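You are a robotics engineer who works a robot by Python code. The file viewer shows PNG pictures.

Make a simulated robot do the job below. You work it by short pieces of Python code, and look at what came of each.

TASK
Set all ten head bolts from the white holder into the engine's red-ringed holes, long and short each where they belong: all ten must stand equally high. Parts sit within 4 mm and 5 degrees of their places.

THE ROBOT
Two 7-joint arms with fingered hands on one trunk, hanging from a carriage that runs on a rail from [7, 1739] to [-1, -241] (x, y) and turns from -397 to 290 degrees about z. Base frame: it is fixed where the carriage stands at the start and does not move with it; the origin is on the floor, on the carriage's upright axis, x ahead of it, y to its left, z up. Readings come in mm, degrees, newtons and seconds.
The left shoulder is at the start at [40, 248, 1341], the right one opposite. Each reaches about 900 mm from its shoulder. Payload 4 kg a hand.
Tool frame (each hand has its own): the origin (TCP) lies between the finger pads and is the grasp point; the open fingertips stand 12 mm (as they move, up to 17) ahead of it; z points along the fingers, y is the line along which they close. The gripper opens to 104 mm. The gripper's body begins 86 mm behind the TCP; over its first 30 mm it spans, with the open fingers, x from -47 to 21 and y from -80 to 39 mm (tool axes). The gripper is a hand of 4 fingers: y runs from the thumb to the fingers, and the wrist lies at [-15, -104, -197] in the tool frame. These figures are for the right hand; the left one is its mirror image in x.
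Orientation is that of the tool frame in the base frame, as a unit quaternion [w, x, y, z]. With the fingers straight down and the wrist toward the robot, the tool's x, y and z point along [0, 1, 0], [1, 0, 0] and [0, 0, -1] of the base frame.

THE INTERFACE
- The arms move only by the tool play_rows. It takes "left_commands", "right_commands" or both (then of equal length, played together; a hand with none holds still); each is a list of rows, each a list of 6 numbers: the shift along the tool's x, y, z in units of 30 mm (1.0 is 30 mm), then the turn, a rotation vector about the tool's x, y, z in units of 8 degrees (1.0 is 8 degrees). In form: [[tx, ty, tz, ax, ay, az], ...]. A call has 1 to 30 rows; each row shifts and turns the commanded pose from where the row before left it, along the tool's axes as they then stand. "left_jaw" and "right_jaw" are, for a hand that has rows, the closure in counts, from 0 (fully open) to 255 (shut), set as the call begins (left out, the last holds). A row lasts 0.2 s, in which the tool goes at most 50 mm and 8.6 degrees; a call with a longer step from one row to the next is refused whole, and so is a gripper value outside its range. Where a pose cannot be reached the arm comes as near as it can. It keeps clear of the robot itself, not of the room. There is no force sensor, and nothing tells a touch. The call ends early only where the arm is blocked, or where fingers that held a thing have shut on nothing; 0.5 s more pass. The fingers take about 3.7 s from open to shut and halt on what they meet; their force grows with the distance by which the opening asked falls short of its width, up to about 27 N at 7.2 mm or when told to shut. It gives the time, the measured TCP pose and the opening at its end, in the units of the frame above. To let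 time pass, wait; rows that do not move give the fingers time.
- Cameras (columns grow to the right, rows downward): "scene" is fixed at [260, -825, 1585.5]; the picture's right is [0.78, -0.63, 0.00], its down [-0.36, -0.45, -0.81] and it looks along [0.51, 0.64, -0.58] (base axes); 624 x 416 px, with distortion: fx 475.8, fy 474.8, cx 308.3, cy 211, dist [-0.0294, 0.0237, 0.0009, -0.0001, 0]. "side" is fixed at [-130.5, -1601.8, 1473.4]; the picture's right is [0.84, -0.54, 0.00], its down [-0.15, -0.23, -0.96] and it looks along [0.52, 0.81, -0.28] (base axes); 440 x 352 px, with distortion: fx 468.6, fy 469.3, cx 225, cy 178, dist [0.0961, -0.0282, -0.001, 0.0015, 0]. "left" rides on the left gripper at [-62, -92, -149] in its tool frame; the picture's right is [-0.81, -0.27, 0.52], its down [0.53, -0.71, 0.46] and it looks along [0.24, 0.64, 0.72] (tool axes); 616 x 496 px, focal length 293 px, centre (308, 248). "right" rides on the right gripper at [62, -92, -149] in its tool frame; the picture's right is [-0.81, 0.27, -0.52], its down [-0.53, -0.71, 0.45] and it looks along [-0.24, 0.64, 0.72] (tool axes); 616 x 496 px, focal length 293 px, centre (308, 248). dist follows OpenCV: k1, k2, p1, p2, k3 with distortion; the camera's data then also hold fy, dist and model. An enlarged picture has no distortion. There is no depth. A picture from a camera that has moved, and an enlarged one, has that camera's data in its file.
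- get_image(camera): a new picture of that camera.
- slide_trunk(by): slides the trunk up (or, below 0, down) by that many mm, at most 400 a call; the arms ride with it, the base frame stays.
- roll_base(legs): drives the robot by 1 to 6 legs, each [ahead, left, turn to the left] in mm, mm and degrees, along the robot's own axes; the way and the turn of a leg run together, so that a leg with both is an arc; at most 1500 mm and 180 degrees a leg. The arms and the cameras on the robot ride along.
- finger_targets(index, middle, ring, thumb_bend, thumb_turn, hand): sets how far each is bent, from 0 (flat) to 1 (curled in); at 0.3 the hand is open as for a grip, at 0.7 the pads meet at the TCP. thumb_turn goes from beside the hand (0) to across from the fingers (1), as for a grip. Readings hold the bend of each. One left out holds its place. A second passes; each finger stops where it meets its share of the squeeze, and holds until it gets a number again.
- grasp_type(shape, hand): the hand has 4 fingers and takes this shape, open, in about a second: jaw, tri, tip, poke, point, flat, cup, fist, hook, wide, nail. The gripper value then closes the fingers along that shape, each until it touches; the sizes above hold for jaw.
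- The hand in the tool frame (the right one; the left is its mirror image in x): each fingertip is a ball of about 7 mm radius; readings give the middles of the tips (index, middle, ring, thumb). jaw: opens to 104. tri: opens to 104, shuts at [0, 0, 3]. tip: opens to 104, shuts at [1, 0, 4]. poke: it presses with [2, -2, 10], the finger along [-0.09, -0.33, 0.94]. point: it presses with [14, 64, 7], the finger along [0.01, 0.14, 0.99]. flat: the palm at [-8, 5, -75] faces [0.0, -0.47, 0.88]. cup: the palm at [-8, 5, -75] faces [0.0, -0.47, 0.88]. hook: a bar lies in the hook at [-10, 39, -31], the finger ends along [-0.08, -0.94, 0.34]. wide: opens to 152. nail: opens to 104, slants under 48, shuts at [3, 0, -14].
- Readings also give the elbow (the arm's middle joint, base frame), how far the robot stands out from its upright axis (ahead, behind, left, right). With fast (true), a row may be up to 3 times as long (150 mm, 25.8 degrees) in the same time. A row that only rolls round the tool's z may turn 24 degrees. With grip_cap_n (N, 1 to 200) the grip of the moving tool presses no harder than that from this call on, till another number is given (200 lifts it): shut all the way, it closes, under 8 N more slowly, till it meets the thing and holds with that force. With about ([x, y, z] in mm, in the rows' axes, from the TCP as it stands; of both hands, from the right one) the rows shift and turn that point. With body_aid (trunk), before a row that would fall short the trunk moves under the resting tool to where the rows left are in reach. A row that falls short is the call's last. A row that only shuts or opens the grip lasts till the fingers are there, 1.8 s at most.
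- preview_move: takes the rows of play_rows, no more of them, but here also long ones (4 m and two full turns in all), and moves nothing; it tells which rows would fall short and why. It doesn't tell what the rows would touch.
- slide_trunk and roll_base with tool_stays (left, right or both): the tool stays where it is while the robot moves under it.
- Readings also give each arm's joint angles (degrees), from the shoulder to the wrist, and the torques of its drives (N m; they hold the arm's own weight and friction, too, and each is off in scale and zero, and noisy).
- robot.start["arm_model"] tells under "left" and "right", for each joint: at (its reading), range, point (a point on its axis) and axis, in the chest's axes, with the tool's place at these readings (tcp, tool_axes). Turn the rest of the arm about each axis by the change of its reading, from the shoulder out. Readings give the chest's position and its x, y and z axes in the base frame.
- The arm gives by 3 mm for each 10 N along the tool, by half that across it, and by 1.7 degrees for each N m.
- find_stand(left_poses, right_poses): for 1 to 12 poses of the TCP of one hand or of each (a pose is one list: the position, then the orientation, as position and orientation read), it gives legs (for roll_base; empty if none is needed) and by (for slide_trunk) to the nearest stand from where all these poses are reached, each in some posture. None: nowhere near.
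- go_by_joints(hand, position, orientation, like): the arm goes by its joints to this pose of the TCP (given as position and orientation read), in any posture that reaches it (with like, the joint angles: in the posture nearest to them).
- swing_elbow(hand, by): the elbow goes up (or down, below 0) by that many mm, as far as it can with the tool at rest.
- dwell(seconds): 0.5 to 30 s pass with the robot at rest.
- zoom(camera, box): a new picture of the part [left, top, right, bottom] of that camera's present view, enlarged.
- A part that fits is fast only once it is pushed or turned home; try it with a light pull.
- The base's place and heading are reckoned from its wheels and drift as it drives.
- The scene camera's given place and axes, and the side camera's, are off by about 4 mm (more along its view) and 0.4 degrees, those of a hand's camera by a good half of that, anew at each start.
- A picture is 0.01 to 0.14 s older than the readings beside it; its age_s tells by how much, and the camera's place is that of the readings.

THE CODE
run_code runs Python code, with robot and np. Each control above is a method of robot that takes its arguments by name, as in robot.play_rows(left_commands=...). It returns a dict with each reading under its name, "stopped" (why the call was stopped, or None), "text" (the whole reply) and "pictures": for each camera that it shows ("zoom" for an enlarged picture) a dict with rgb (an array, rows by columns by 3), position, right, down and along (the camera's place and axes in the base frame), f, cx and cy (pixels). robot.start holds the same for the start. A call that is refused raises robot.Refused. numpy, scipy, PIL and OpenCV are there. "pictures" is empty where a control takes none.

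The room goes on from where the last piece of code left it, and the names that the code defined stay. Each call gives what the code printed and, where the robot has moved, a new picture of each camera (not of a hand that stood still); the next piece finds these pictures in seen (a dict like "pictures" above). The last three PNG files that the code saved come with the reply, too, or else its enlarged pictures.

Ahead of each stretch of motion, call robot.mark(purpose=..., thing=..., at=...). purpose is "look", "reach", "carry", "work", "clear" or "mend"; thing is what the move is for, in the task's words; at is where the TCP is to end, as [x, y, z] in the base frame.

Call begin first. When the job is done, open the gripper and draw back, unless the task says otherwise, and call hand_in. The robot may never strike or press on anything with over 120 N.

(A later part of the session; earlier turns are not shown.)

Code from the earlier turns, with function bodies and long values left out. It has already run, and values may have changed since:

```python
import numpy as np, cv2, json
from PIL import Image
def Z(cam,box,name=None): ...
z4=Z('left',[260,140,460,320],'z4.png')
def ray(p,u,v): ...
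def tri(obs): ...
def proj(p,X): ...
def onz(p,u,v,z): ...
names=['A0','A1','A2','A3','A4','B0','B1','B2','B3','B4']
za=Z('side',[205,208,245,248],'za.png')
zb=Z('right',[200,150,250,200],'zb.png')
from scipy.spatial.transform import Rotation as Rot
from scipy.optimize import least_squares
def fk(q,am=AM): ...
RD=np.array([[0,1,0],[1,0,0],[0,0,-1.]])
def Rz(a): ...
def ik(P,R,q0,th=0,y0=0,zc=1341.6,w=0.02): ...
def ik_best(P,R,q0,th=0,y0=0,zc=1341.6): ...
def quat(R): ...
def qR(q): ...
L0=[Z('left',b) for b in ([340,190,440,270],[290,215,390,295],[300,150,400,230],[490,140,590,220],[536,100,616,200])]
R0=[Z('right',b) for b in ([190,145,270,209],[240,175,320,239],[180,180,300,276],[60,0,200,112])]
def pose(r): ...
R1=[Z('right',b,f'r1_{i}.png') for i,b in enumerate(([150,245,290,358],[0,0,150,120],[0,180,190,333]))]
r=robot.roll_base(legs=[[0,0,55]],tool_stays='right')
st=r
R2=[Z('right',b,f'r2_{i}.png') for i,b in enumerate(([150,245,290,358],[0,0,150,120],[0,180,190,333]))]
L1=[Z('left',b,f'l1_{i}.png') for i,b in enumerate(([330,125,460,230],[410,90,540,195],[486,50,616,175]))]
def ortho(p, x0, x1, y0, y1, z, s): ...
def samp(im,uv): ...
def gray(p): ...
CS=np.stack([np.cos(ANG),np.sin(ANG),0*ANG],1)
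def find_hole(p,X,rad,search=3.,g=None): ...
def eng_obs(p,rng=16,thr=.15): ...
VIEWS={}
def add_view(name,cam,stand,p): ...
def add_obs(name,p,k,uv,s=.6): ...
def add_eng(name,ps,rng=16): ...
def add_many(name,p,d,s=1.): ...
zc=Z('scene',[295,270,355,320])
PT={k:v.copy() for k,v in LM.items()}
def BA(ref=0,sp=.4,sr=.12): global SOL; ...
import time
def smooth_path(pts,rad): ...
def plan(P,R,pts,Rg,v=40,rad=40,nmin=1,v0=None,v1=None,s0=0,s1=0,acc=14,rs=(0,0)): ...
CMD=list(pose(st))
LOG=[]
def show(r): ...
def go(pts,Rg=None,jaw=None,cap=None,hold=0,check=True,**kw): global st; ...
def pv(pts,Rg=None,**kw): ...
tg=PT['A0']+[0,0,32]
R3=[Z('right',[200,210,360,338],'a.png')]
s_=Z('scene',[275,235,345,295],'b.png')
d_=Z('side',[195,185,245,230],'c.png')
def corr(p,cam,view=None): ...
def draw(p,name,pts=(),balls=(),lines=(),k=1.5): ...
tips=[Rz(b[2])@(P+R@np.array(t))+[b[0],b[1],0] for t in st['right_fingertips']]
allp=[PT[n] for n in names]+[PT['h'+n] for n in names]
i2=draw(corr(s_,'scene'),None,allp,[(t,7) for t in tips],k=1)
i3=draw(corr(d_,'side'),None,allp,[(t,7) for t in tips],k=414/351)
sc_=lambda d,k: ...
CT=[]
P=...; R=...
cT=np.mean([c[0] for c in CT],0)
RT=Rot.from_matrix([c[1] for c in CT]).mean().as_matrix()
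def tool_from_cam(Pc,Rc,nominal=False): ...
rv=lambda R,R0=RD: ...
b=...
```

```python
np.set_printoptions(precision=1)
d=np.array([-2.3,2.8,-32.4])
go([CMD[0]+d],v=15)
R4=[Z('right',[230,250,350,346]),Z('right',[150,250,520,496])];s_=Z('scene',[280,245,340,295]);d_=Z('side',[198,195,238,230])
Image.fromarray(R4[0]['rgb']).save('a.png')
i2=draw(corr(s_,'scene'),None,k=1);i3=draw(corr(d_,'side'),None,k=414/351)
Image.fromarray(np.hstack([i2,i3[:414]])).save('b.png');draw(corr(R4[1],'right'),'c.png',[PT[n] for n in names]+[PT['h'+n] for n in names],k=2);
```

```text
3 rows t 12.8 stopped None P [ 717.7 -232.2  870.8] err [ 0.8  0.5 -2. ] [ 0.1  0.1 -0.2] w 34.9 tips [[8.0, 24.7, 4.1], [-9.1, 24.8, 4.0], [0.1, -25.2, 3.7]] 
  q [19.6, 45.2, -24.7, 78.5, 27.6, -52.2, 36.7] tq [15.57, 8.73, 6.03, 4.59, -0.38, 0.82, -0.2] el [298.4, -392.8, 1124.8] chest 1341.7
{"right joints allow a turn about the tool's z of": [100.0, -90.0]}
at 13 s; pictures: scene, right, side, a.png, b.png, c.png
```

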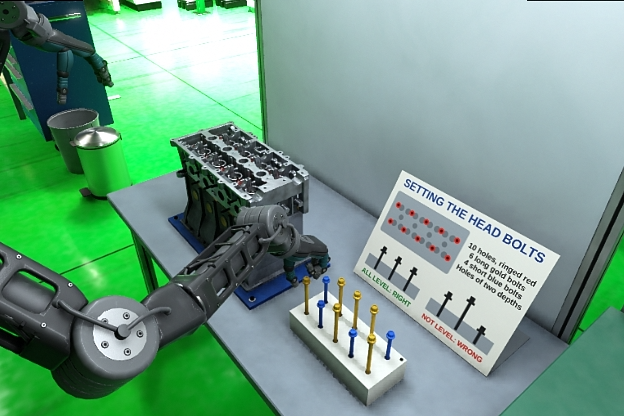

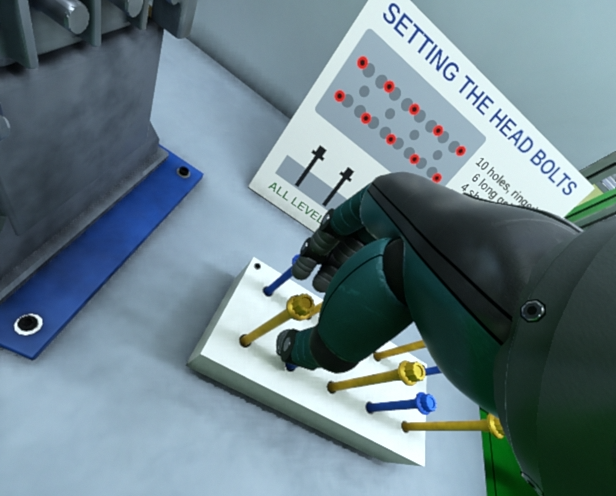

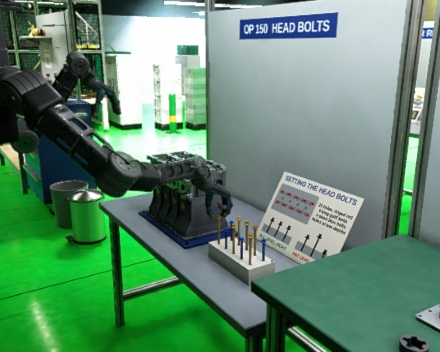

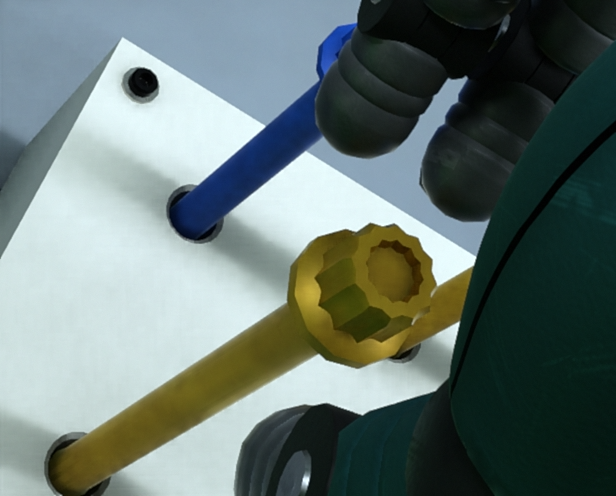

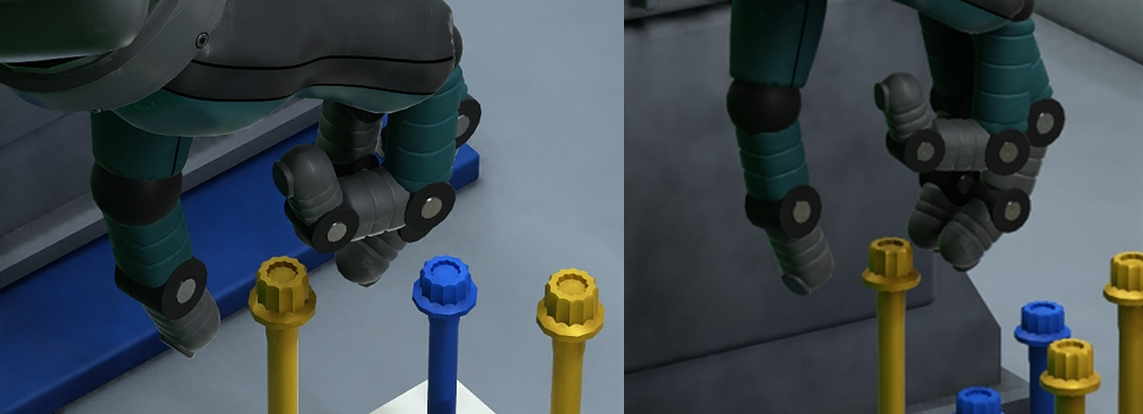

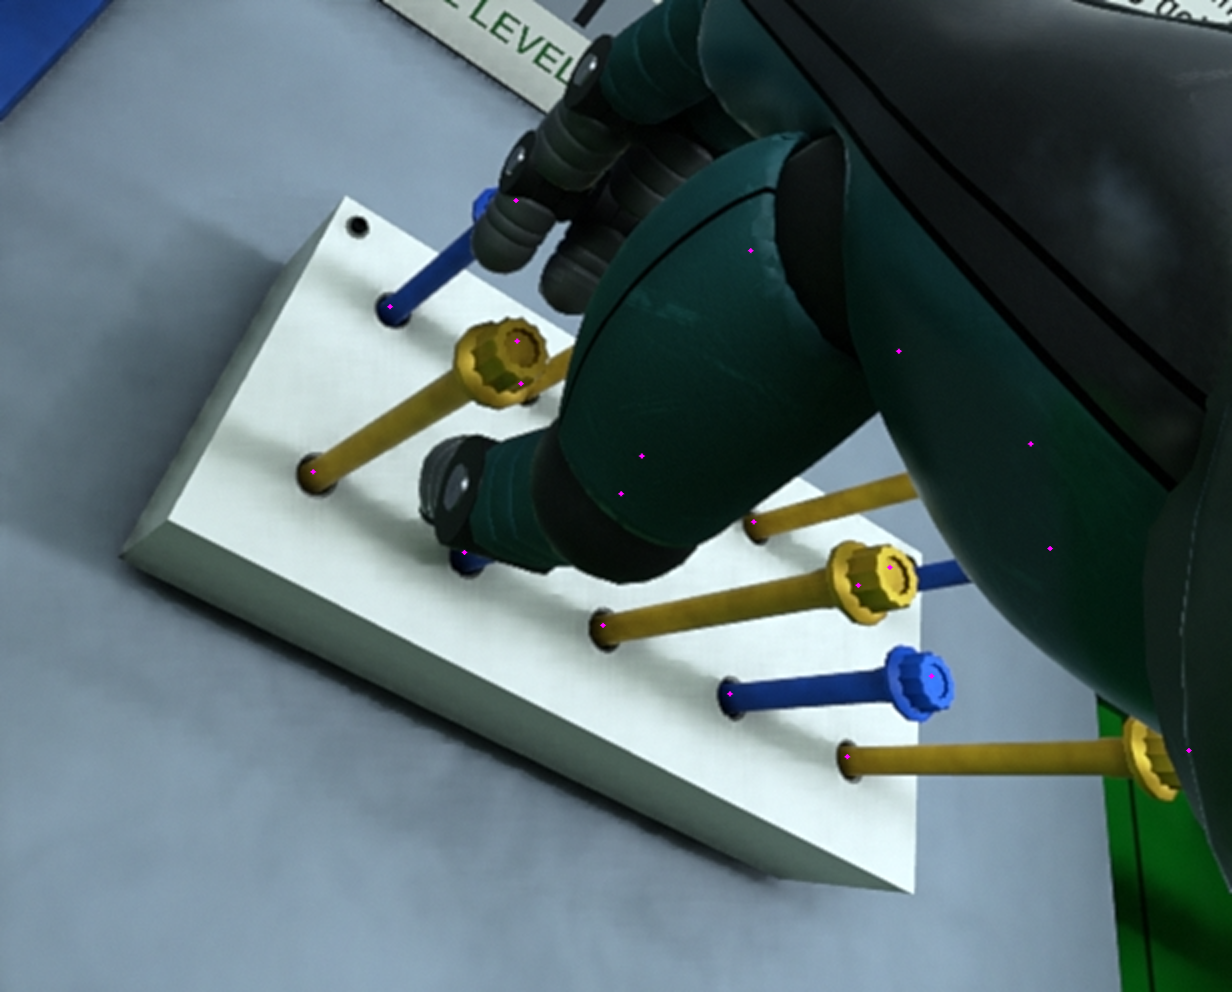

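```python
add_view('R4','right',1,R4[0])
add_many('R4',R4[1],sc_(dict(A2=(894,576),A3=(936,683),hA0=(316,474),hB0=(394,310),hA2=(605,629),hA3=(732,697),hA4=(850,761),hB3=(757,526)),2),.7)
add_many('R4',R4[0],dict(A0=(393,271),hB0=(195,213)),.8)
BA(sp=.8,sr=.2)
P,R=tool_from_cam(SOL['P']['R4'],SOL['R']['R4']);print(P,rv(R),PT['A0'],R.T@(PT['A0']-P))
def cmask(p,col):
    a=cv2.GaussianBlur(np.asarray(p['rgb']).astype(np.float32),(0,0),.7);r_,g_,b_=a[...,0],a[...,1],a[...,2]
    if col=='g': m=(r_>1.6*b_+6)&(g_>1.35*b_+5)&(r_>.72*g_)&(g_>.55*r_)
    else: m=(b_>1.9*r_+8)&(b_>1.25*g_+5)
    return cv2.morphologyEx(m.astype(np.uint8),cv2.MORPH_OPEN,np.ones((3,3),np.uint8))
def rays(p,uv):
    d=np.outer((uv[:,0]-p['cx'])/p['f'],p['right'])+np.outer((uv[:,1]-p['cy'])/p['f'],p['down'])+p['along']
    return d/np.linalg.norm(d,axis=1)[:,None]
def edges(p,col):
    if '_e'+col not in p:
        m=cmask(p,col);H,W=m.shape
        cs,_=cv2.findContours(m,cv2.RETR_EXTERNAL,cv2.CHAIN_APPROX_NONE)
        cs=[c[:,0] for c in cs if len(c)>30]
        uv=np.vstack(cs).astype(float) if cs else np.zeros((0,2))
        p['_e'+col]=uv[(uv.min(1)>1)&(uv[:,0]<W-2)&(uv[:,1]<H-2)] if len(uv) else uv
    return p['_e'+col]
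SH=dict(rh=6.9,rf=8.8,f0=12,f1=13.5,rs=4.1,t0=0.)
def sdist(o,D,T,ax,L,sh=None):
    # ax: unit vector head -> tip
    sh=sh or SH
    oh=(o-T)@ax;op=(o-T)-oh*ax;dh=D@ax;dp=D-np.outer(dh,ax)
    k=dp/dh[:,None];q0=op-k*oh
    hs=np.clip(-(q0*k).sum(1)/(k*k).sum(1),14,L);hh=np.clip(-(q0*k).sum(1)/(k*k).sum(1),sh['t0'],11);hf=np.clip(-(q0*k).sum(1)/(k*k).sum(1),sh['f0'],sh['f1'])
    out=[]
    for h,r_ in ((hs,sh['rs']),(hh,sh['rh']),(hf,sh['rf'])):
        q_=q0+k*h[:,None];n=np.linalg.norm(q_,axis=1)
        out.append((n-r_)/np.sqrt(1+((q_*k).sum(1)/n)**2))
    out=np.array(out);j=out.argmin(0)
    return out.min(0),np.array([hs,hh,hf])[j,np.arange(len(j))]
vs=[corr(zc,'scene'),corr(za,'side'),corr(zb,'right','R0'),corr(R1[0],'right','R1'),corr(R3[0],'right','R3'),corr(R4[0],'right','R4'),corr(L0[3],'left','L0')]
T0=PT['A0'];ax0=np.array([0,0,-1.])
Ds=[]
for p in vs:
    D=rays(p,edges(p,'g'));d,h=sdist(p['position'],D,T0,ax0,160);Ds.append(D[(abs(d)<1.5)&(h<95)])
def f(x):
    ax=np.array([x[2],x[3],-1]);ax/=np.linalg.norm(ax);sh=dict(zip(SH,x[4:]))
    return np.concatenate([sdist(p['position'],D,T0+[x[0],x[1],0],ax,160,sh)[0] for p,D in zip(vs,Ds)])
s=least_squares(f,np.r_[0,0,0,0,list(SH.values())],loss='cauchy',f_scale=.15)
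print(np.round(s.x,3).tolist(),np.median(abs(s.fun)),[len(D) for D in Ds]);SH=dict(zip(SH,s.x[4:]))
```

```text
rms 0.5171093044134641 z [993.02 761.52 950.  ] [  2.15   2.41 100.  ]
[[-3.05  0.95  4.79 -0.1  -0.14 -0.06]
 [-2.07  0.8   7.23  0.09 -0.01 -0.04]
 [ 0.78 -0.62  2.61 -0.06 -0.19 -0.23]
 [ 1.14 -0.83 -2.99 -0.14  0.   -0.1 ]] 
sd right [1.64 1.56 2.19 0.12 0.12 0.12]
[[ 0.   -0.   -0.  ]
 [ 0.54 -0.6  -0.04]]
L0 [ 0.16 -0.14  0.31 -0.01 -0.11 -0.06]
R0 [ 0.32  0.21 -0.46 -0.04 -0.05 -0.04]
R1 [-0.05 -0.63 -0.87 -0.02 -0.    0.13]
R2 [-0.93  0.64 -0.02  0.    0.11 -0.02]
L1 [-0.06  0.06 -0.21 -0.04 -0.04 -0.12]
R3 [ 1.15  0.64  1.09 -0.01  0.05 -0.06]
R4 [-0.35 -0.96  0.14 -0.03 -0.11 -0.1 ]
[ 718.3 -234.2  871.1] [ 0.1  0.1 -0. ] [ 720.1 -234.9  872.1] [-0.7  1.8 -1. ]
[0.068, -0.099, 0.001, -0.003, 6.411, 8.47, 9.358, 11.827, 3.573, 0.912] 0.13949293367620924 [572, 455, 660, 328, 393, 730, 456]
at 13 s; pictures: none, as the robot has not moved
```

```python
def grip(jaw,cap=None,n=1):
    global st
    a=dict(right_commands=[[0.]*6]*n,right_jaw=jaw)
    if cap:a['grip_cap_n']=cap
    st=robot.play_rows(**a);show(st)
grip(255,14)
R5=[Z('right',[230,250,350,346],'a.png')];s_=Z('scene',[280,245,340,325]);d_=Z('side',[195,200,245,248])
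i2=draw(corr(s_,'scene'),None,k=1);i3=draw(corr(d_,'side'),None,k=414/351)
Image.fromarray(np.hstack([i2,i3[:414]])).save('b.png')
```

```text
t 14.9 stopped None P [ 717.9 -232.3  870.7] err [ 1.   0.4 -2.1] [ 0.   0.  -0.2] w 5.3 tips [[9.6, 8.7, 3.9], [-9.7, 8.9, 4.3], [0.0, -9.9, 3.1]] 
  q [19.6, 45.2, -24.7, 78.5, 27.4, -52.1, 36.8] tq [15.58, 8.66, 5.9, 5.05, -0.1, 0.57, -0.12] el [297.8, -394.7, 1123.6] chest 1341.7
{"right joints allow a turn about the tool's z of": [100.0, -90.0]}
at 15 s; pictures: scene, right, side, a.png, b.png
```

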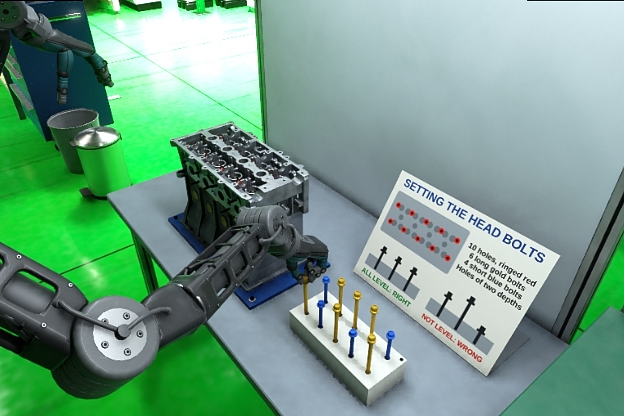

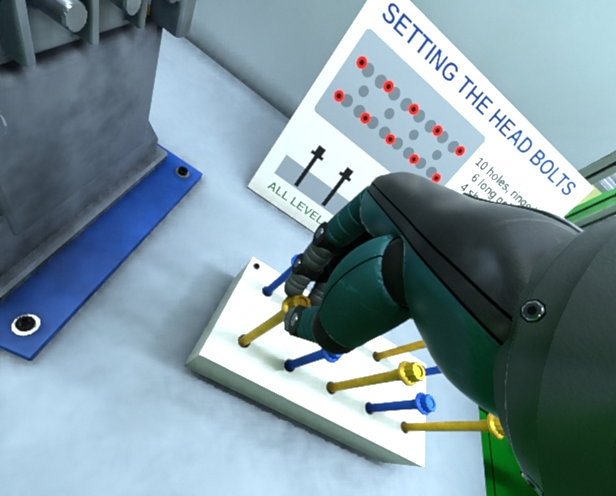

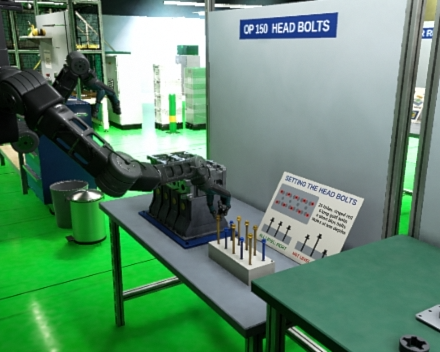

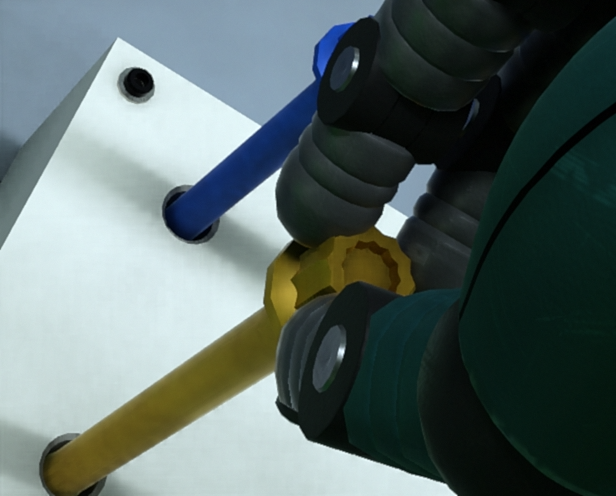

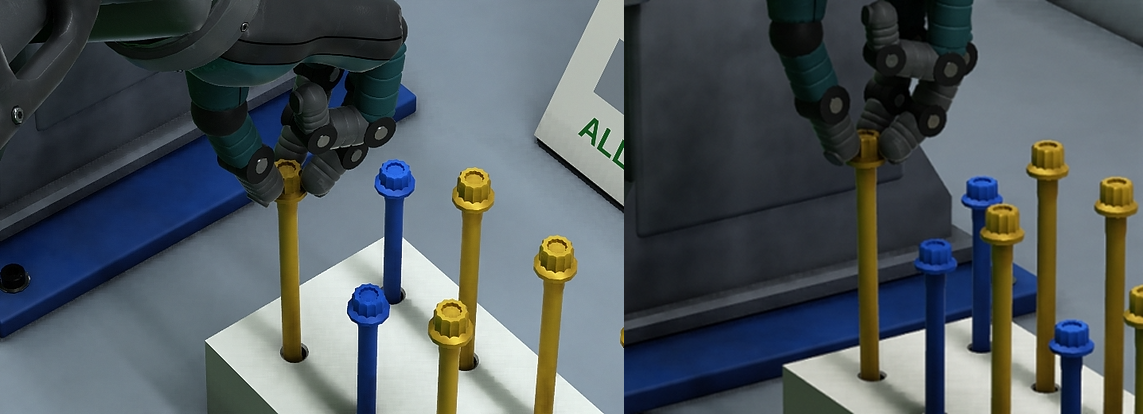

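```python
def setcam(p,P,R):
    q_=dict(p);q_.update(position=P,right=R[:,0],down=R[:,1],along=R[:,2]);return q_
def camR(p): return np.stack([p['right'],p['down'],p['along']],1)
def pnp(p0,obs,sp=1.5,sr=.3):
    P0_,R0_=p0['position'],camR(p0)
    X=np.array([PT[o[1]] for o in obs]);uv=np.array([[(o[2][0]-o[0]['cx'])/o[0]['f'],(o[2][1]-o[0]['cy'])/o[0]['f']] for o in obs]);sg=np.array([.6/o[0]['f'] for o in obs])
    def f(x):
        c=(X-P0_-x[:3])@(R0_@Rot.from_rotvec(np.radians(x[3:])).as_matrix())
        e=((c[:,:2]/c[:,2:]-uv)/sg[:,None]).ravel();e=np.sign(e)*np.sqrt(4*np.log1p(e*e/4))
        return np.r_[e,x[:3]/sp,x[3:]/sr]
    def f0(x):
        c=(X-P0_-x[:3])@(R0_@Rot.from_rotvec(np.radians(x[3:])).as_matrix())
        return np.r_[((c[:,:2]/c[:,2:]-uv)/sg[:,None]).ravel()/3,x[:3]/sp,x[3:]/sr]
    s=least_squares(f,least_squares(f0,np.zeros(6),loss='soft_l1').x)
    return P0_+s.x[:3],R0_@Rot.from_rotvec(np.radians(s.x[3:])).as_matrix(),np.sqrt(np.mean(s.fun[:-6]**2))
def holder_obs(p,rng=6):
    a=np.asarray(p['rgb']).astype(np.float32);g=cv2.GaussianBlur(a.min(2),(0,0),.6);H,W=g.shape
    cm=cv2.dilate(cmask(p,'g')|cmask(p,'b'),np.ones((3,3),np.uint8)).astype(np.float32)
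    d=np.arange(-rng,rng+.01,.5);D=np.array([[a_,b_,0] for a_ in d for b_ in d]);tot=np.zeros(len(D));ks=[]
    for n in names:
        X=PT['h'+n];u=proj(p,X+CS*8)
        if u.min()<0 or u[:,0].max()>W or u[:,1].max()>H: continue
        ks.append('h'+n);ring=lambda r_:samp(g,proj(p,(X+D[:,None]+CS[None]*r_).reshape(-1,3))).reshape(len(D),-1)
        o,i=ring(7.1),ring(5.3);tot+=((o-i)/(o+i+30)).mean(1)
    off=D[tot.argmax()];out={}
    for k in ks:
        c=PT[k]+off;good=True
        for it in range(2):
            rs=np.arange(4.6,8.4,.05);uv=proj(p,(c+CS[:,None]*rs[None,:,None]).reshape(-1,3))
            pr=samp(g,uv).reshape(36,-1);oc=samp(cm,uv).reshape(36,-1)[:,28:].max(1)
            hi_=pr[:,-10:].mean(1);ok=(hi_>110)&(oc<.1)&(pr[:,:20].min(1)<.5*hi_)
            if ok.sum()<17: good=False;break
            re=np.array([rs[np.where(pr[j]<.72*hi_[j])[0].max()] for j in np.where(ok)[0]])
            s=least_squares(lambda v:np.r_[CS[ok,:2]@v[:2]+v[2]-re,2*(v[2]-6.35)],[0,0,6.3],loss='soft_l1',f_scale=.1);c=c+[s.x[0],s.x[1],0]
        if good and np.median(abs(s.fun))<.15: out[k]=proj(p,c)[0]
    return out
def fit_bolt(vs,col,T,ax,L,free_L=False,hmax=1e9,gate=(6,3,1.2),sT=(3,3,3),sa=.2,pr=True):
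    # x: top(3), tilt(2), L, dilation per view
    T=np.array(T,float);x0=np.r_[T,ax[0]/-ax[2],ax[1]/-ax[2],L,np.zeros(len(vs))];x=x0.copy()
    A=lambda x:np.array([x[3],x[4],-1])/np.linalg.norm([x[3],x[4],1])
    DD=[rays(p,edges(p,col)) for p in vs]
    for gt in gate:
        Ds=[]
        for j,(p,D) in enumerate(zip(vs,DD)):
            d,h=sdist(p['position'],D,x[:3],A(x),x[5]);Ds.append(D[(abs(d-x[6+j])<gt)&(h<hmax)][::2 if gt>2 else 1])
        def f(x):
            e=np.concatenate([sdist(p['position'],D,x[:3],A(x),x[5])[0]-x[6+j] for j,(p,D) in enumerate(zip(vs,Ds))]);c=gt/6
            return np.r_[np.sign(e)*np.sqrt(np.log1p((e/c)**2))*.3,(x[:3]-T)/sT,(x[3:5]-x0[3:5])/sa,(x[5]-L)/(10 if free_L else .01),x[6:]/.15]
        s=least_squares(f,x,x_scale=np.r_[1,1,1,.01,.01,1,np.ones(len(vs))]);x=s.x
    ax=A(x)
    if pr: print('bolt top',x[:3],'tip',x[:3]+ax*x[5],'tilt deg',np.degrees(x[3:5]),'L %.1f'%x[5],'n',[len(D) for D in Ds],'med',[round(float(np.median(abs(sdist(p['position'],D,x[:3],ax,x[5])[0]-x[6+j]))),2) if len(D) else None for j,(p,D) in enumerate(zip(vs,Ds))],'dil',x[6:])
    return x[:3],ax,x[5]
def bolt_lines(T,ax,L):
    a=np.cross(ax,[1,0,0.]);a/=np.linalg.norm(a);b=np.cross(ax,a);c=np.vstack([CS,CS[:1]])
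    return [T+ax*h+r_*(c[:,:1]*a+c[:,1:2]*b) for h,r_ in ((0,6.7),(11,8.8),(L,4))]+[np.array([T,T+ax*L])]
def montage(ims,name,h=496):
    Image.fromarray(np.hstack([cv2.resize(i,(int(i.shape[1]*h/i.shape[0]),h),interpolation=cv2.INTER_AREA) for i in ims])).save(name)
def loc_holder(boxes):
    ps=[corr(Z('right',b),'right') for b in boxes]
    obs=[(p,k,uv) for p in ps for k,uv in holder_obs(p).items()]
    Pc,Rc,e=pnp(ps[0],obs,sp=1.5,sr=.15);P,R=tool_from_cam(Pc,Rc)
    print('holder pnp',[o[1] for o in obs],'rms %.2f'%e,'TCP',P,rv(R),'minus cmd',P-CMD[0],rv(R,CMD[1]))
    return [setcam(p,Pc,Rc) for p in ps],P,R
ps,P,R=loc_holder([[220,255,340,351],[270,320,430,448]])
vs=[ps[0],corr(s_,'scene'),corr(d_,'side')]
T,ax,L=fit_bolt(vs,'g',PT['A0'],ax0,160,hmax=100,gate=(3,2,1.2));print(R.T@(T-P),np.degrees(R.T@ax)[:2])
montage([draw(p,None,lines=bolt_lines(T,ax,110)) for p in vs],'a.png')
```

```text
holder pnp ['hA2', 'hA3', 'hA4', 'hB3'] rms 0.45 TCP [ 718.7 -234.6  871.3] [ 0.1 -0.2 -0.1] minus cmd [ 1.8 -1.9 -1.5] [ 0.1 -0.2 -0.1]
bolt top [ 718.4 -232.6  872.6] tip [ 720.2 -235.   712.6] tilt deg [ 0.7 -0.9] L 160.0 n [618, 325, 370] med [0.11, 0.12, 0.2] dil [-0.  -0.1  0. ]
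[ 2.  -0.3 -1.3] [-1.   0.4]
at 15 s; pictures: a.png
```

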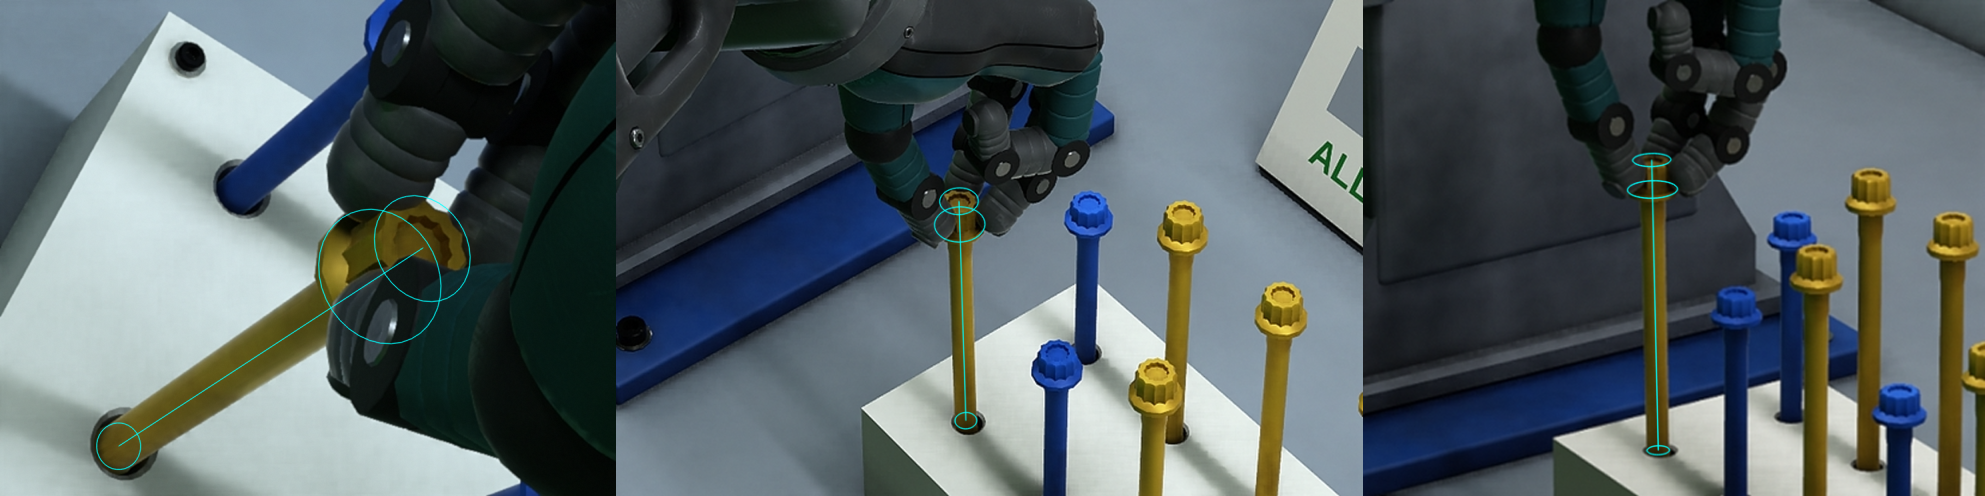

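```python
robot.mark(purpose='carry',thing='long head bolt to a red-ringed hole',at=[738,-26,1040])
go([CMD[0]+[.5,-1,70],CMD[0]+[.5,-1,190]],v=36,v0=14,s0=55)
ps,P,R=loc_holder([[180,270,300,366],[250,350,370,446]])
Pc,Rc=ps[0]['position'],camR(ps[0])
vs=[setcam(Z('right',[205,272,330,372]),Pc,Rc),corr(Z('scene',[270,180,330,275]),'scene'),corr(Z('side',[195,150,245,220]),'side')]
T,ax,L=fit_bolt(vs,'g',P+R@[2,-.3,-1.3],ax0,160,free_L=True,gate=(10,6,3,1.2));print(R.T@(T-P),np.degrees(R.T@ax)[:2])
montage([draw(p,None,lines=bolt_lines(T,ax,L)) for p in vs],'a.png')
```

```text
10 rows t 17.4 stopped None P [ 716.8 -230.9 1060.6] err [-0.6  2.8 -2.2] [-0.2  0.2 -0.2] w 1.6 tips [[9.2, 12.2, 4.3], [-9.1, 0.7, 2.0], [0.7, -7.3, 2.0]] 
  q [27.7, 55.4, -19.0, 95.9, 38.7, -74.6, 36.1] tq [17.47, 9.15, 6.97, 3.75, -0.6, 0.68, -0.2] el [319.0, -427.6, 1184.9] chest 1342.1
{"right joints allow a turn about the tool's z of": [70.0, -120.0]}
holder pnp ['hB0', 'hA2', 'hA4', 'hB3', 'hB4'] rms 0.61 TCP [ 717.4 -234.8 1060.3] [-0.2  0.2 -0.1] minus cmd [ 0.  -1.1 -2.4] [-0.2  0.2 -0.1]
bolt top [ 720.4 -232.6 1060.8] tip [ 701.2 -242.   901.9] tilt deg [-6.9 -3.4] L 160.3 n [769, 552, 424] med [0.12, 0.23, 0.25] dil [0.2 0.1 0.1]
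[ 2.2  3.  -0.5] [-3.2 -6.7]
at 17 s; pictures: scene, right, side, a.png
```

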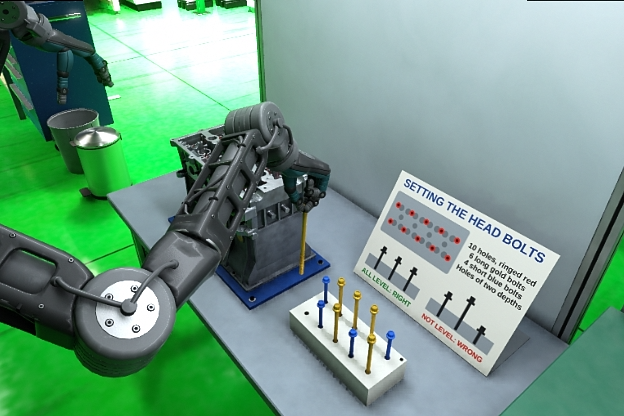

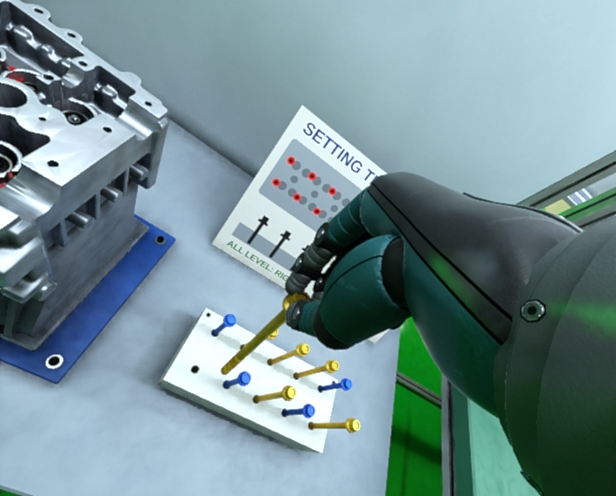

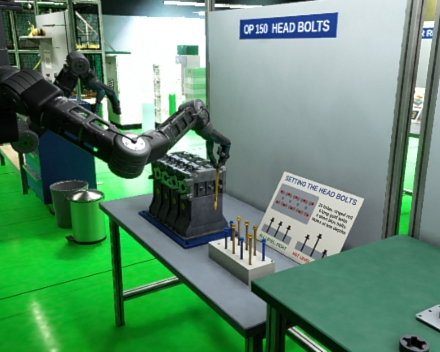

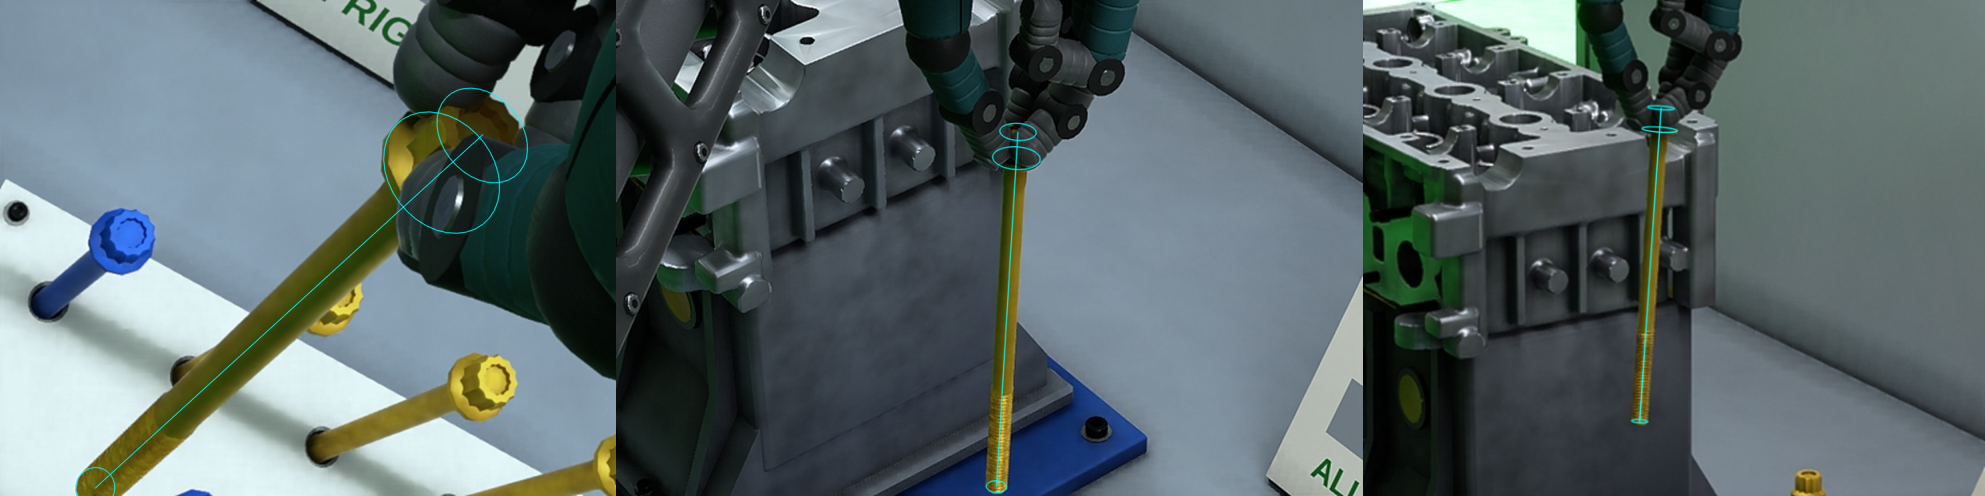

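```python
time.sleep(1.0)
g_=robot.get_image(camera='right');print(g_['text'])
vs=[setcam(Z('right',[205,275,335,380]),Pc,Rc),corr(Z('scene',[270,185,330,280]),'scene'),corr(Z('side',[195,150,245,220]),'side')]
T,ax,L=fit_bolt(vs,'g',T,ax,160,free_L=True,gate=(6,3,1.2));print(R.T@(T-P),np.degrees(R.T@ax)[:2])
montage([Z('right',[270,275,330,335])['rgb'],Z('scene',[290,185,325,220])['rgb'],Z('side',[208,153,233,178])['rgb']],'a.png')
montage([Z('right',[210,350,250,385])['rgb'],Z('scene',[290,255,315,280])['rgb'],Z('side',[208,195,225,213])['rgb']],'b.png')
```

```text
taken
bolt top [ 720.4 -232.5 1060.8] tip [ 701.1 -242.   901.9] tilt deg [-7.  -3.4] L 160.3 n [774, 553, 424] med [0.12, 0.24, 0.24] dil [0.1 0.1 0.1]
[ 2.2  3.  -0.5] [-3.2 -6.7]
at 17 s; pictures: a.png, b.png
```

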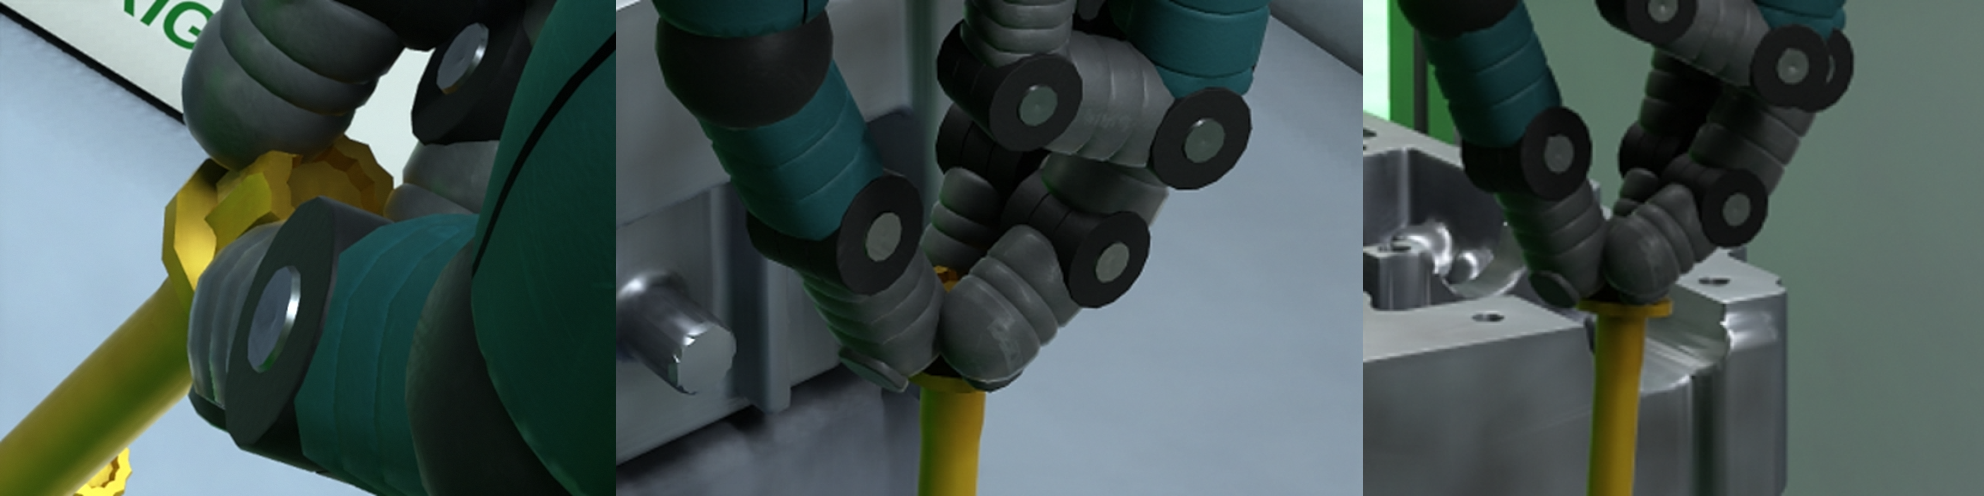

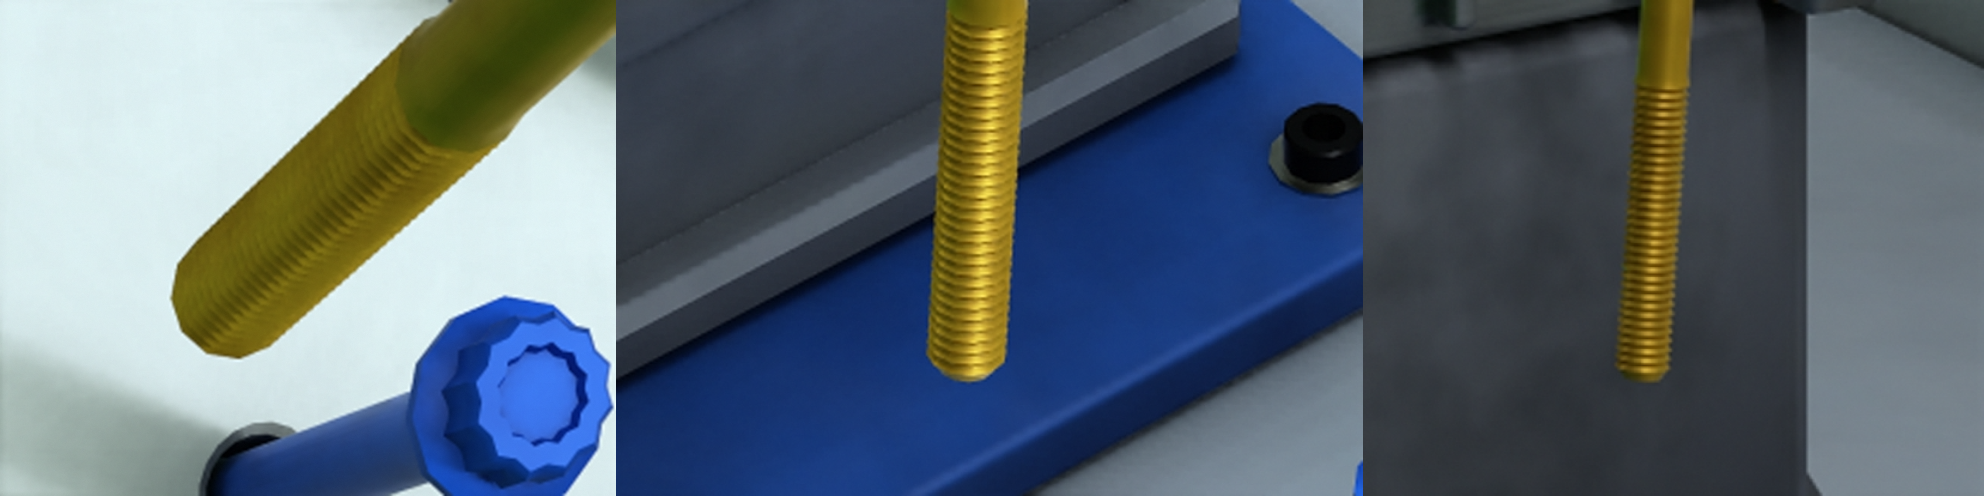

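```python
l1=[corr(p,'left','L1') for p in L1];l0=corr(z4,'left','L0')
a0=tri([(l0,420,228),(l1[2],567,351)]);a1=tri([(l0,299,301),(l1[1],547,346),(l1[2],257,448)]);a2=tri([(l0,187,367),(l1[1],237,444)])
print(a0,a1,a2)
zr=(a1[0][2]+a2[0][2])/2
print(onz(l1[0],355,359,zr),onz(l1[0],132,433,zr),onz(l1[1],179,262,zr),onz(l1[1],450,157,zr),[PT['S%d'%i] for i in range(4)])
montage([np.vstack([ortho(corr(L0[0],'left','L0'),715,840,-50,100,zr,.25)]),ortho(l1[1],715,840,20,170,zr,.25),ortho(l1[0],715,840,170,320,zr,.25)],'a.png')
```

```text
(array([734.9, -24.8, 968.2]), [0.1, 0.1]) (array([736.8,  53.5, 967. ]), [0.2, 0.1, 0.3]) (array([740.8, 133.3, 963.3]), [0.4, 0.4])
[740.2 213.2 965.1] [739.4 293.6 965.1] [822.4 132.5 965.1] [822.8  52.8 965.1] [array([779.5,  13.9, 993. ]), array([780. ,  93.6, 993. ]), array([780.4, 173.3, 993. ]), array([780.9, 252.9, 993. ])]
at 17 s; pictures: a.png
```

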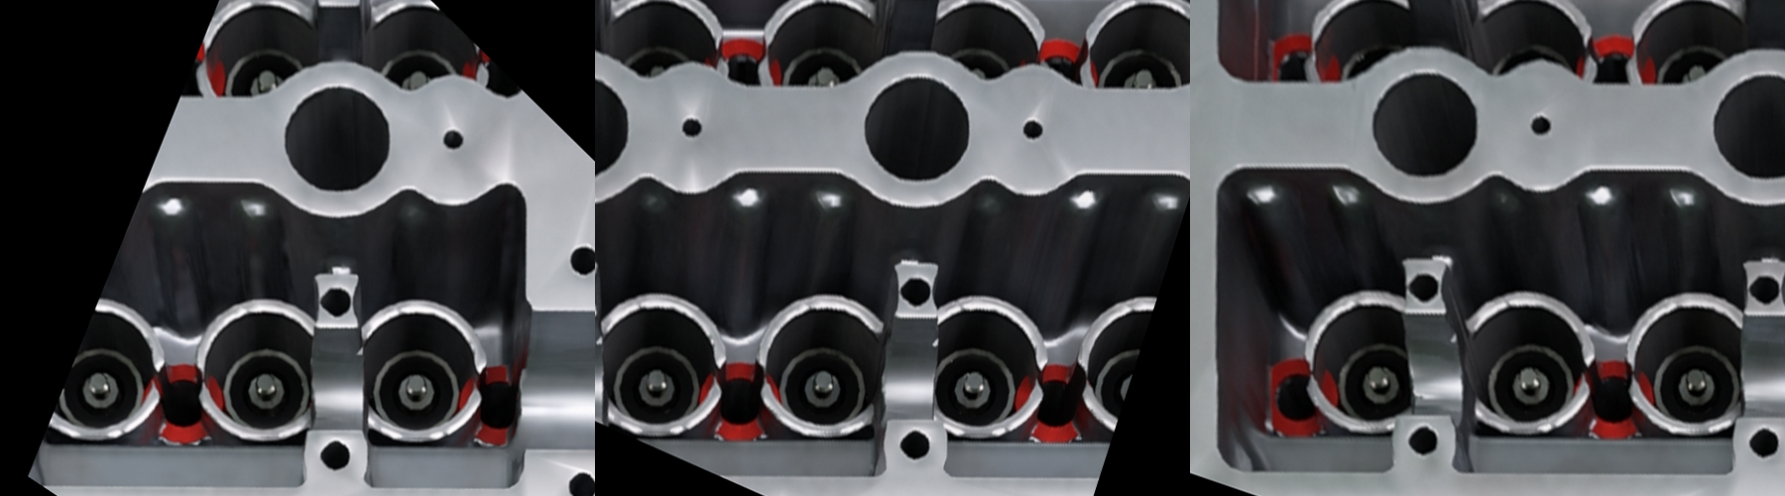

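```python
def sdist(o,D,T,ax,L,sh=None):
    sh=sh or SH
    oh=(o-T)@ax;op=(o-T)-oh*ax;dh=D@ax;dp=D-np.outer(dh,ax)
    k=dp/dh[:,None];q0=op-k*oh;h0=-(q0*k).sum(1)/(k*k).sum(1)
    parts=((np.clip(h0,14,L-2),sh['rs']),(np.clip(h0,L-39,L-1.3),sh['rs']+.35),(np.clip(h0,12,20),sh['rs']+.4),(np.clip(h0,sh['t0'],11),sh['rh']),(np.clip(h0,sh['f0'],sh['f1']),sh['rf']))
    out=[]
    for h,r_ in parts:
        q_=q0+k*h[:,None];n=np.linalg.norm(q_,axis=1)
        out.append((n-r_)/np.sqrt(1+((q_*k).sum(1)/n)**2))
    out=np.array(out);j=out.argmin(0)
    return out.min(0),np.array([p[0] for p in parts])[j,np.arange(len(j))]
T,ax,L=fit_bolt(vs,'g',T,ax,161,free_L=True,gate=(3,1.2))
def align(a,b):
    v=np.cross(a,b);n=np.linalg.norm(v)
    return Rot.from_rotvec(v/max(n,1e-12)*np.arctan2(n,a@b)).as_matrix()
H={}
for i,y in enumerate((-26,53.7,133.4,213.1,292.8)):
    H['N%d'%i]=np.array([738.3+.47*i,y+.2,965]);H['F%d'%i]=np.array([820.3+.47*i,y-.2,965])
def cmd_for(tip,P,R,T,ax,L,yaw=0):
    # commanded pose that puts the bolt upright with its tip at 'tip' (from the present measured state)
    Q=Rz(yaw)@align(ax,ax0);Pn=np.array(tip)-Q@(T+ax*L-P)
    return CMD[0]+Pn-P,Q@CMD[1]
HT=R.T@(T-P);HA=R.T@ax;LG=L
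Pg,Rg=cmd_for(np.r_[H['F0'][:2],1008],P,R,T,ax,L)
pts=[[CMD[0][0]+15,CMD[0][1]+20,Pg[2]+22],Pg+[0,0,22],Pg]
print(Pg,rv(Rg));r_=pv(pts,Rg,v=34,rad=[70,40],acc=10)
if 'every row is in reach' in r_['text']: go(pts,Rg,v=34,rad=[70,40],acc=10)
```

```text
bolt top [ 720.5 -232.4 1060.9] tip [ 701.  -242.2  901.7] tilt deg [-7.  -3.5] L 160.7 n [771, 549, 417] med [0.07, 0.19, 0.24] dil [0.1 0.  0. ]
[ 817.3  -27.4 1170.1] [ 3.5 -7.   0. ]
13 every row is in reach
right fingertips at the last pose, as now bent (base frame): [[832.0, -18.0, 1165.0], [821.0, -36.0, 1166.0], [807.0, -56.0, 1232.0], [813.0, -26.0, 1166.0]]
13 rows t 20.5 stopped None P [ 819.4  -27.3 1168.3] err [ 2.1  0.1 -1.8] [-0.1  0.  -0.1] w 0.6 tips [[9.9, 12.7, 4.8], [-9.1, 0.7, 2.0], [0.3, -4.8, 1.8]] 
  q [62.1, 25.8, -34.2, 68.1, 22.4, -77.5, 38.0] tq [25.88, 2.39, 5.02, 5.42, -0.54, 1.02, -0.09] el [426.1, -247.2, 1226.2] chest 1342.1
{"right joints allow a turn about the tool's z of": [60.0, -80.0]}
at 20 s; pictures: scene, right, side
```

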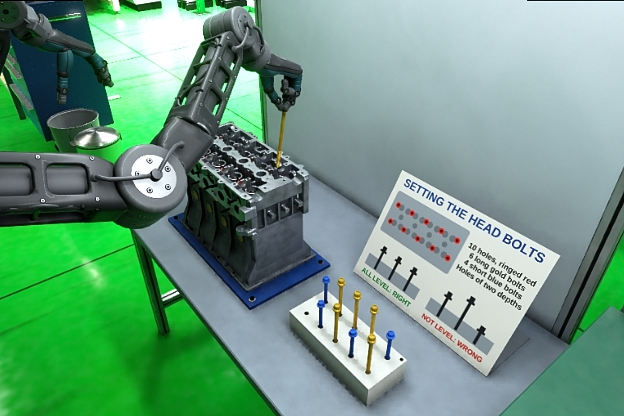

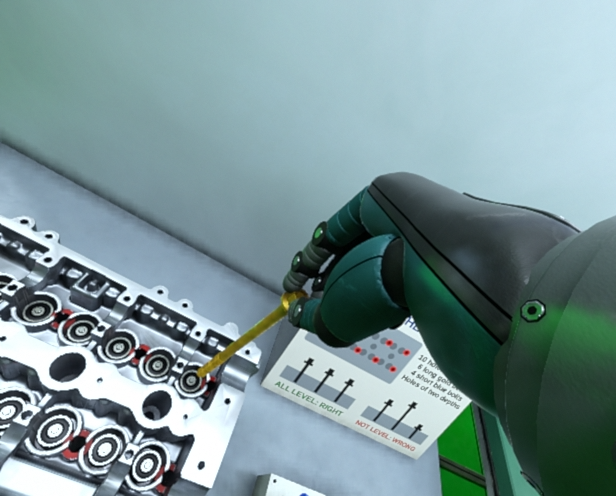

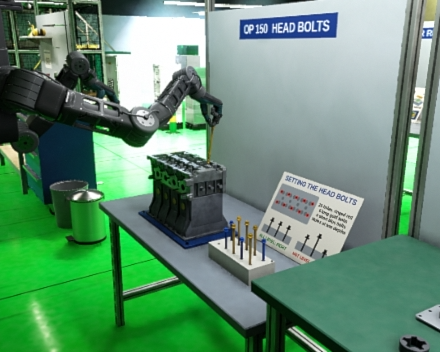

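```python
R6=[Z('right',b) for b in ([140,320,265,420],[110,400,230,496],[20,385,150,490],[20,280,160,392])]
add_view('R6','right',1,R6[0])
for p in R6:
    o,off=eng_obs(corr(p,'right'),6);print(off,list(o))
    for k,uv in o.items(): add_obs('R6',p,k,uv)
BA(sp=.8,sr=.2)
Pc,Rc=SOL['P']['R6'],SOL['R']['R6'];P,R=tool_from_cam(Pc,Rc);print(P,rv(R),P-CMD[0],rv(R,CMD[1]))
r6=[setcam(p,Pc,Rc) for p in R6]
def box_for(cam,Xs,m=8,p=None):
    p=p or corr(robot.start['pictures'][cam],cam);u=proj(p,Xs);h,w=p['rgb'].shape[:2]
    return [int(max(0,u[:,0].min()-m)),int(max(0,u[:,1].min()-m)),int(min(w,u[:,0].max()+m)),int(min(h,u[:,1].max()+m))]
T=P+R@HT;ax=R@HA;ends=[T,T+ax*LG]
vs=[setcam(Z('right',[190,285,320,390]),Pc,Rc),corr(Z('scene',box_for('scene',ends)),'scene'),corr(Z('side',box_for('side',ends,6)),'side')]
T,ax,L=fit_bolt(vs,'g',T,ax,LG,free_L=True,gate=(15,8,3,1.2));print(R.T@(T-P),np.degrees(R.T@ax)[:2])
montage([draw(p,None,lines=bolt_lines(T,ax,L)) for p in vs],'a.png')
montage([R6[0]['rgb'],R6[1]['rgb'],Z('right',[270,275,330,335])['rgb']],'b.png');montage([R6[2]['rgb'],R6[3]['rgb']],'c.png')
```

```text
[1. 0. 0.] ['E2', 'E4', 'F0']
[0. 0. 0.] ['E1', 'C0']
[0. 1. 0.] []
[1. 1. 0.] ['S1', 'C1', 'F1']

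rms 0.5124356551639143 z [992.98 761.15 950.  ] [  2.14   2.39 100.  ]
[[-2.97  1.45  4.25 -0.07 -0.15 -0.05]
 [-2.03  1.03  6.4   0.09 -0.01 -0.03]
 [ 0.47 -0.78  2.01 -0.08 -0.21 -0.21]
 [ 1.12 -0.52 -2.94 -0.12 -0.   -0.1 ]] 
sd right [1.61 1.52 2.18 0.11 0.11 0.11]
[[ 0.   -0.   -0.  ]
 [ 0.57 -0.51 -0.02]]
L0 [ 0.32 -0.13  0.4  -0.02 -0.12 -0.06]
R0 [ 0.4   0.22 -0.61 -0.03 -0.07 -0.03]
R1 [-0.06 -0.79 -0.93 -0.01 -0.02  0.15]
R2 [-0.8   0.64 -0.11 -0.    0.11  0.01]
L1 [-0.26  0.04 -0.32 -0.04 -0.04 -0.1 ]
R3 [ 1.18  0.56  1.04 -0.01  0.05 -0.03]
R4 [-0.33 -1.04  0.09 -0.03 -0.11 -0.07]
R6 [-0.26  0.35  0.41 -0.01  0.03 -0.1 ]
[ 820.6  -28.5 1168.7] [ 3.4 -7.  -0. ] [ 3.3 -1.  -1.4] [-0.1 -0.  -0. ]
bolt top [ 826.8  -26.1 1167.3] tip [ 813.3   -6.  1007.4] tilt deg [-4.8  7.2] L 161.8 n [1032, 603, 502] med [0.08, 0.15, 0.21] dil [0.2 0.  0. ]
[2.3 6.  2.2] [  3.7 -11.7]
at 20 s; pictures: a.png, b.png, c.png
```

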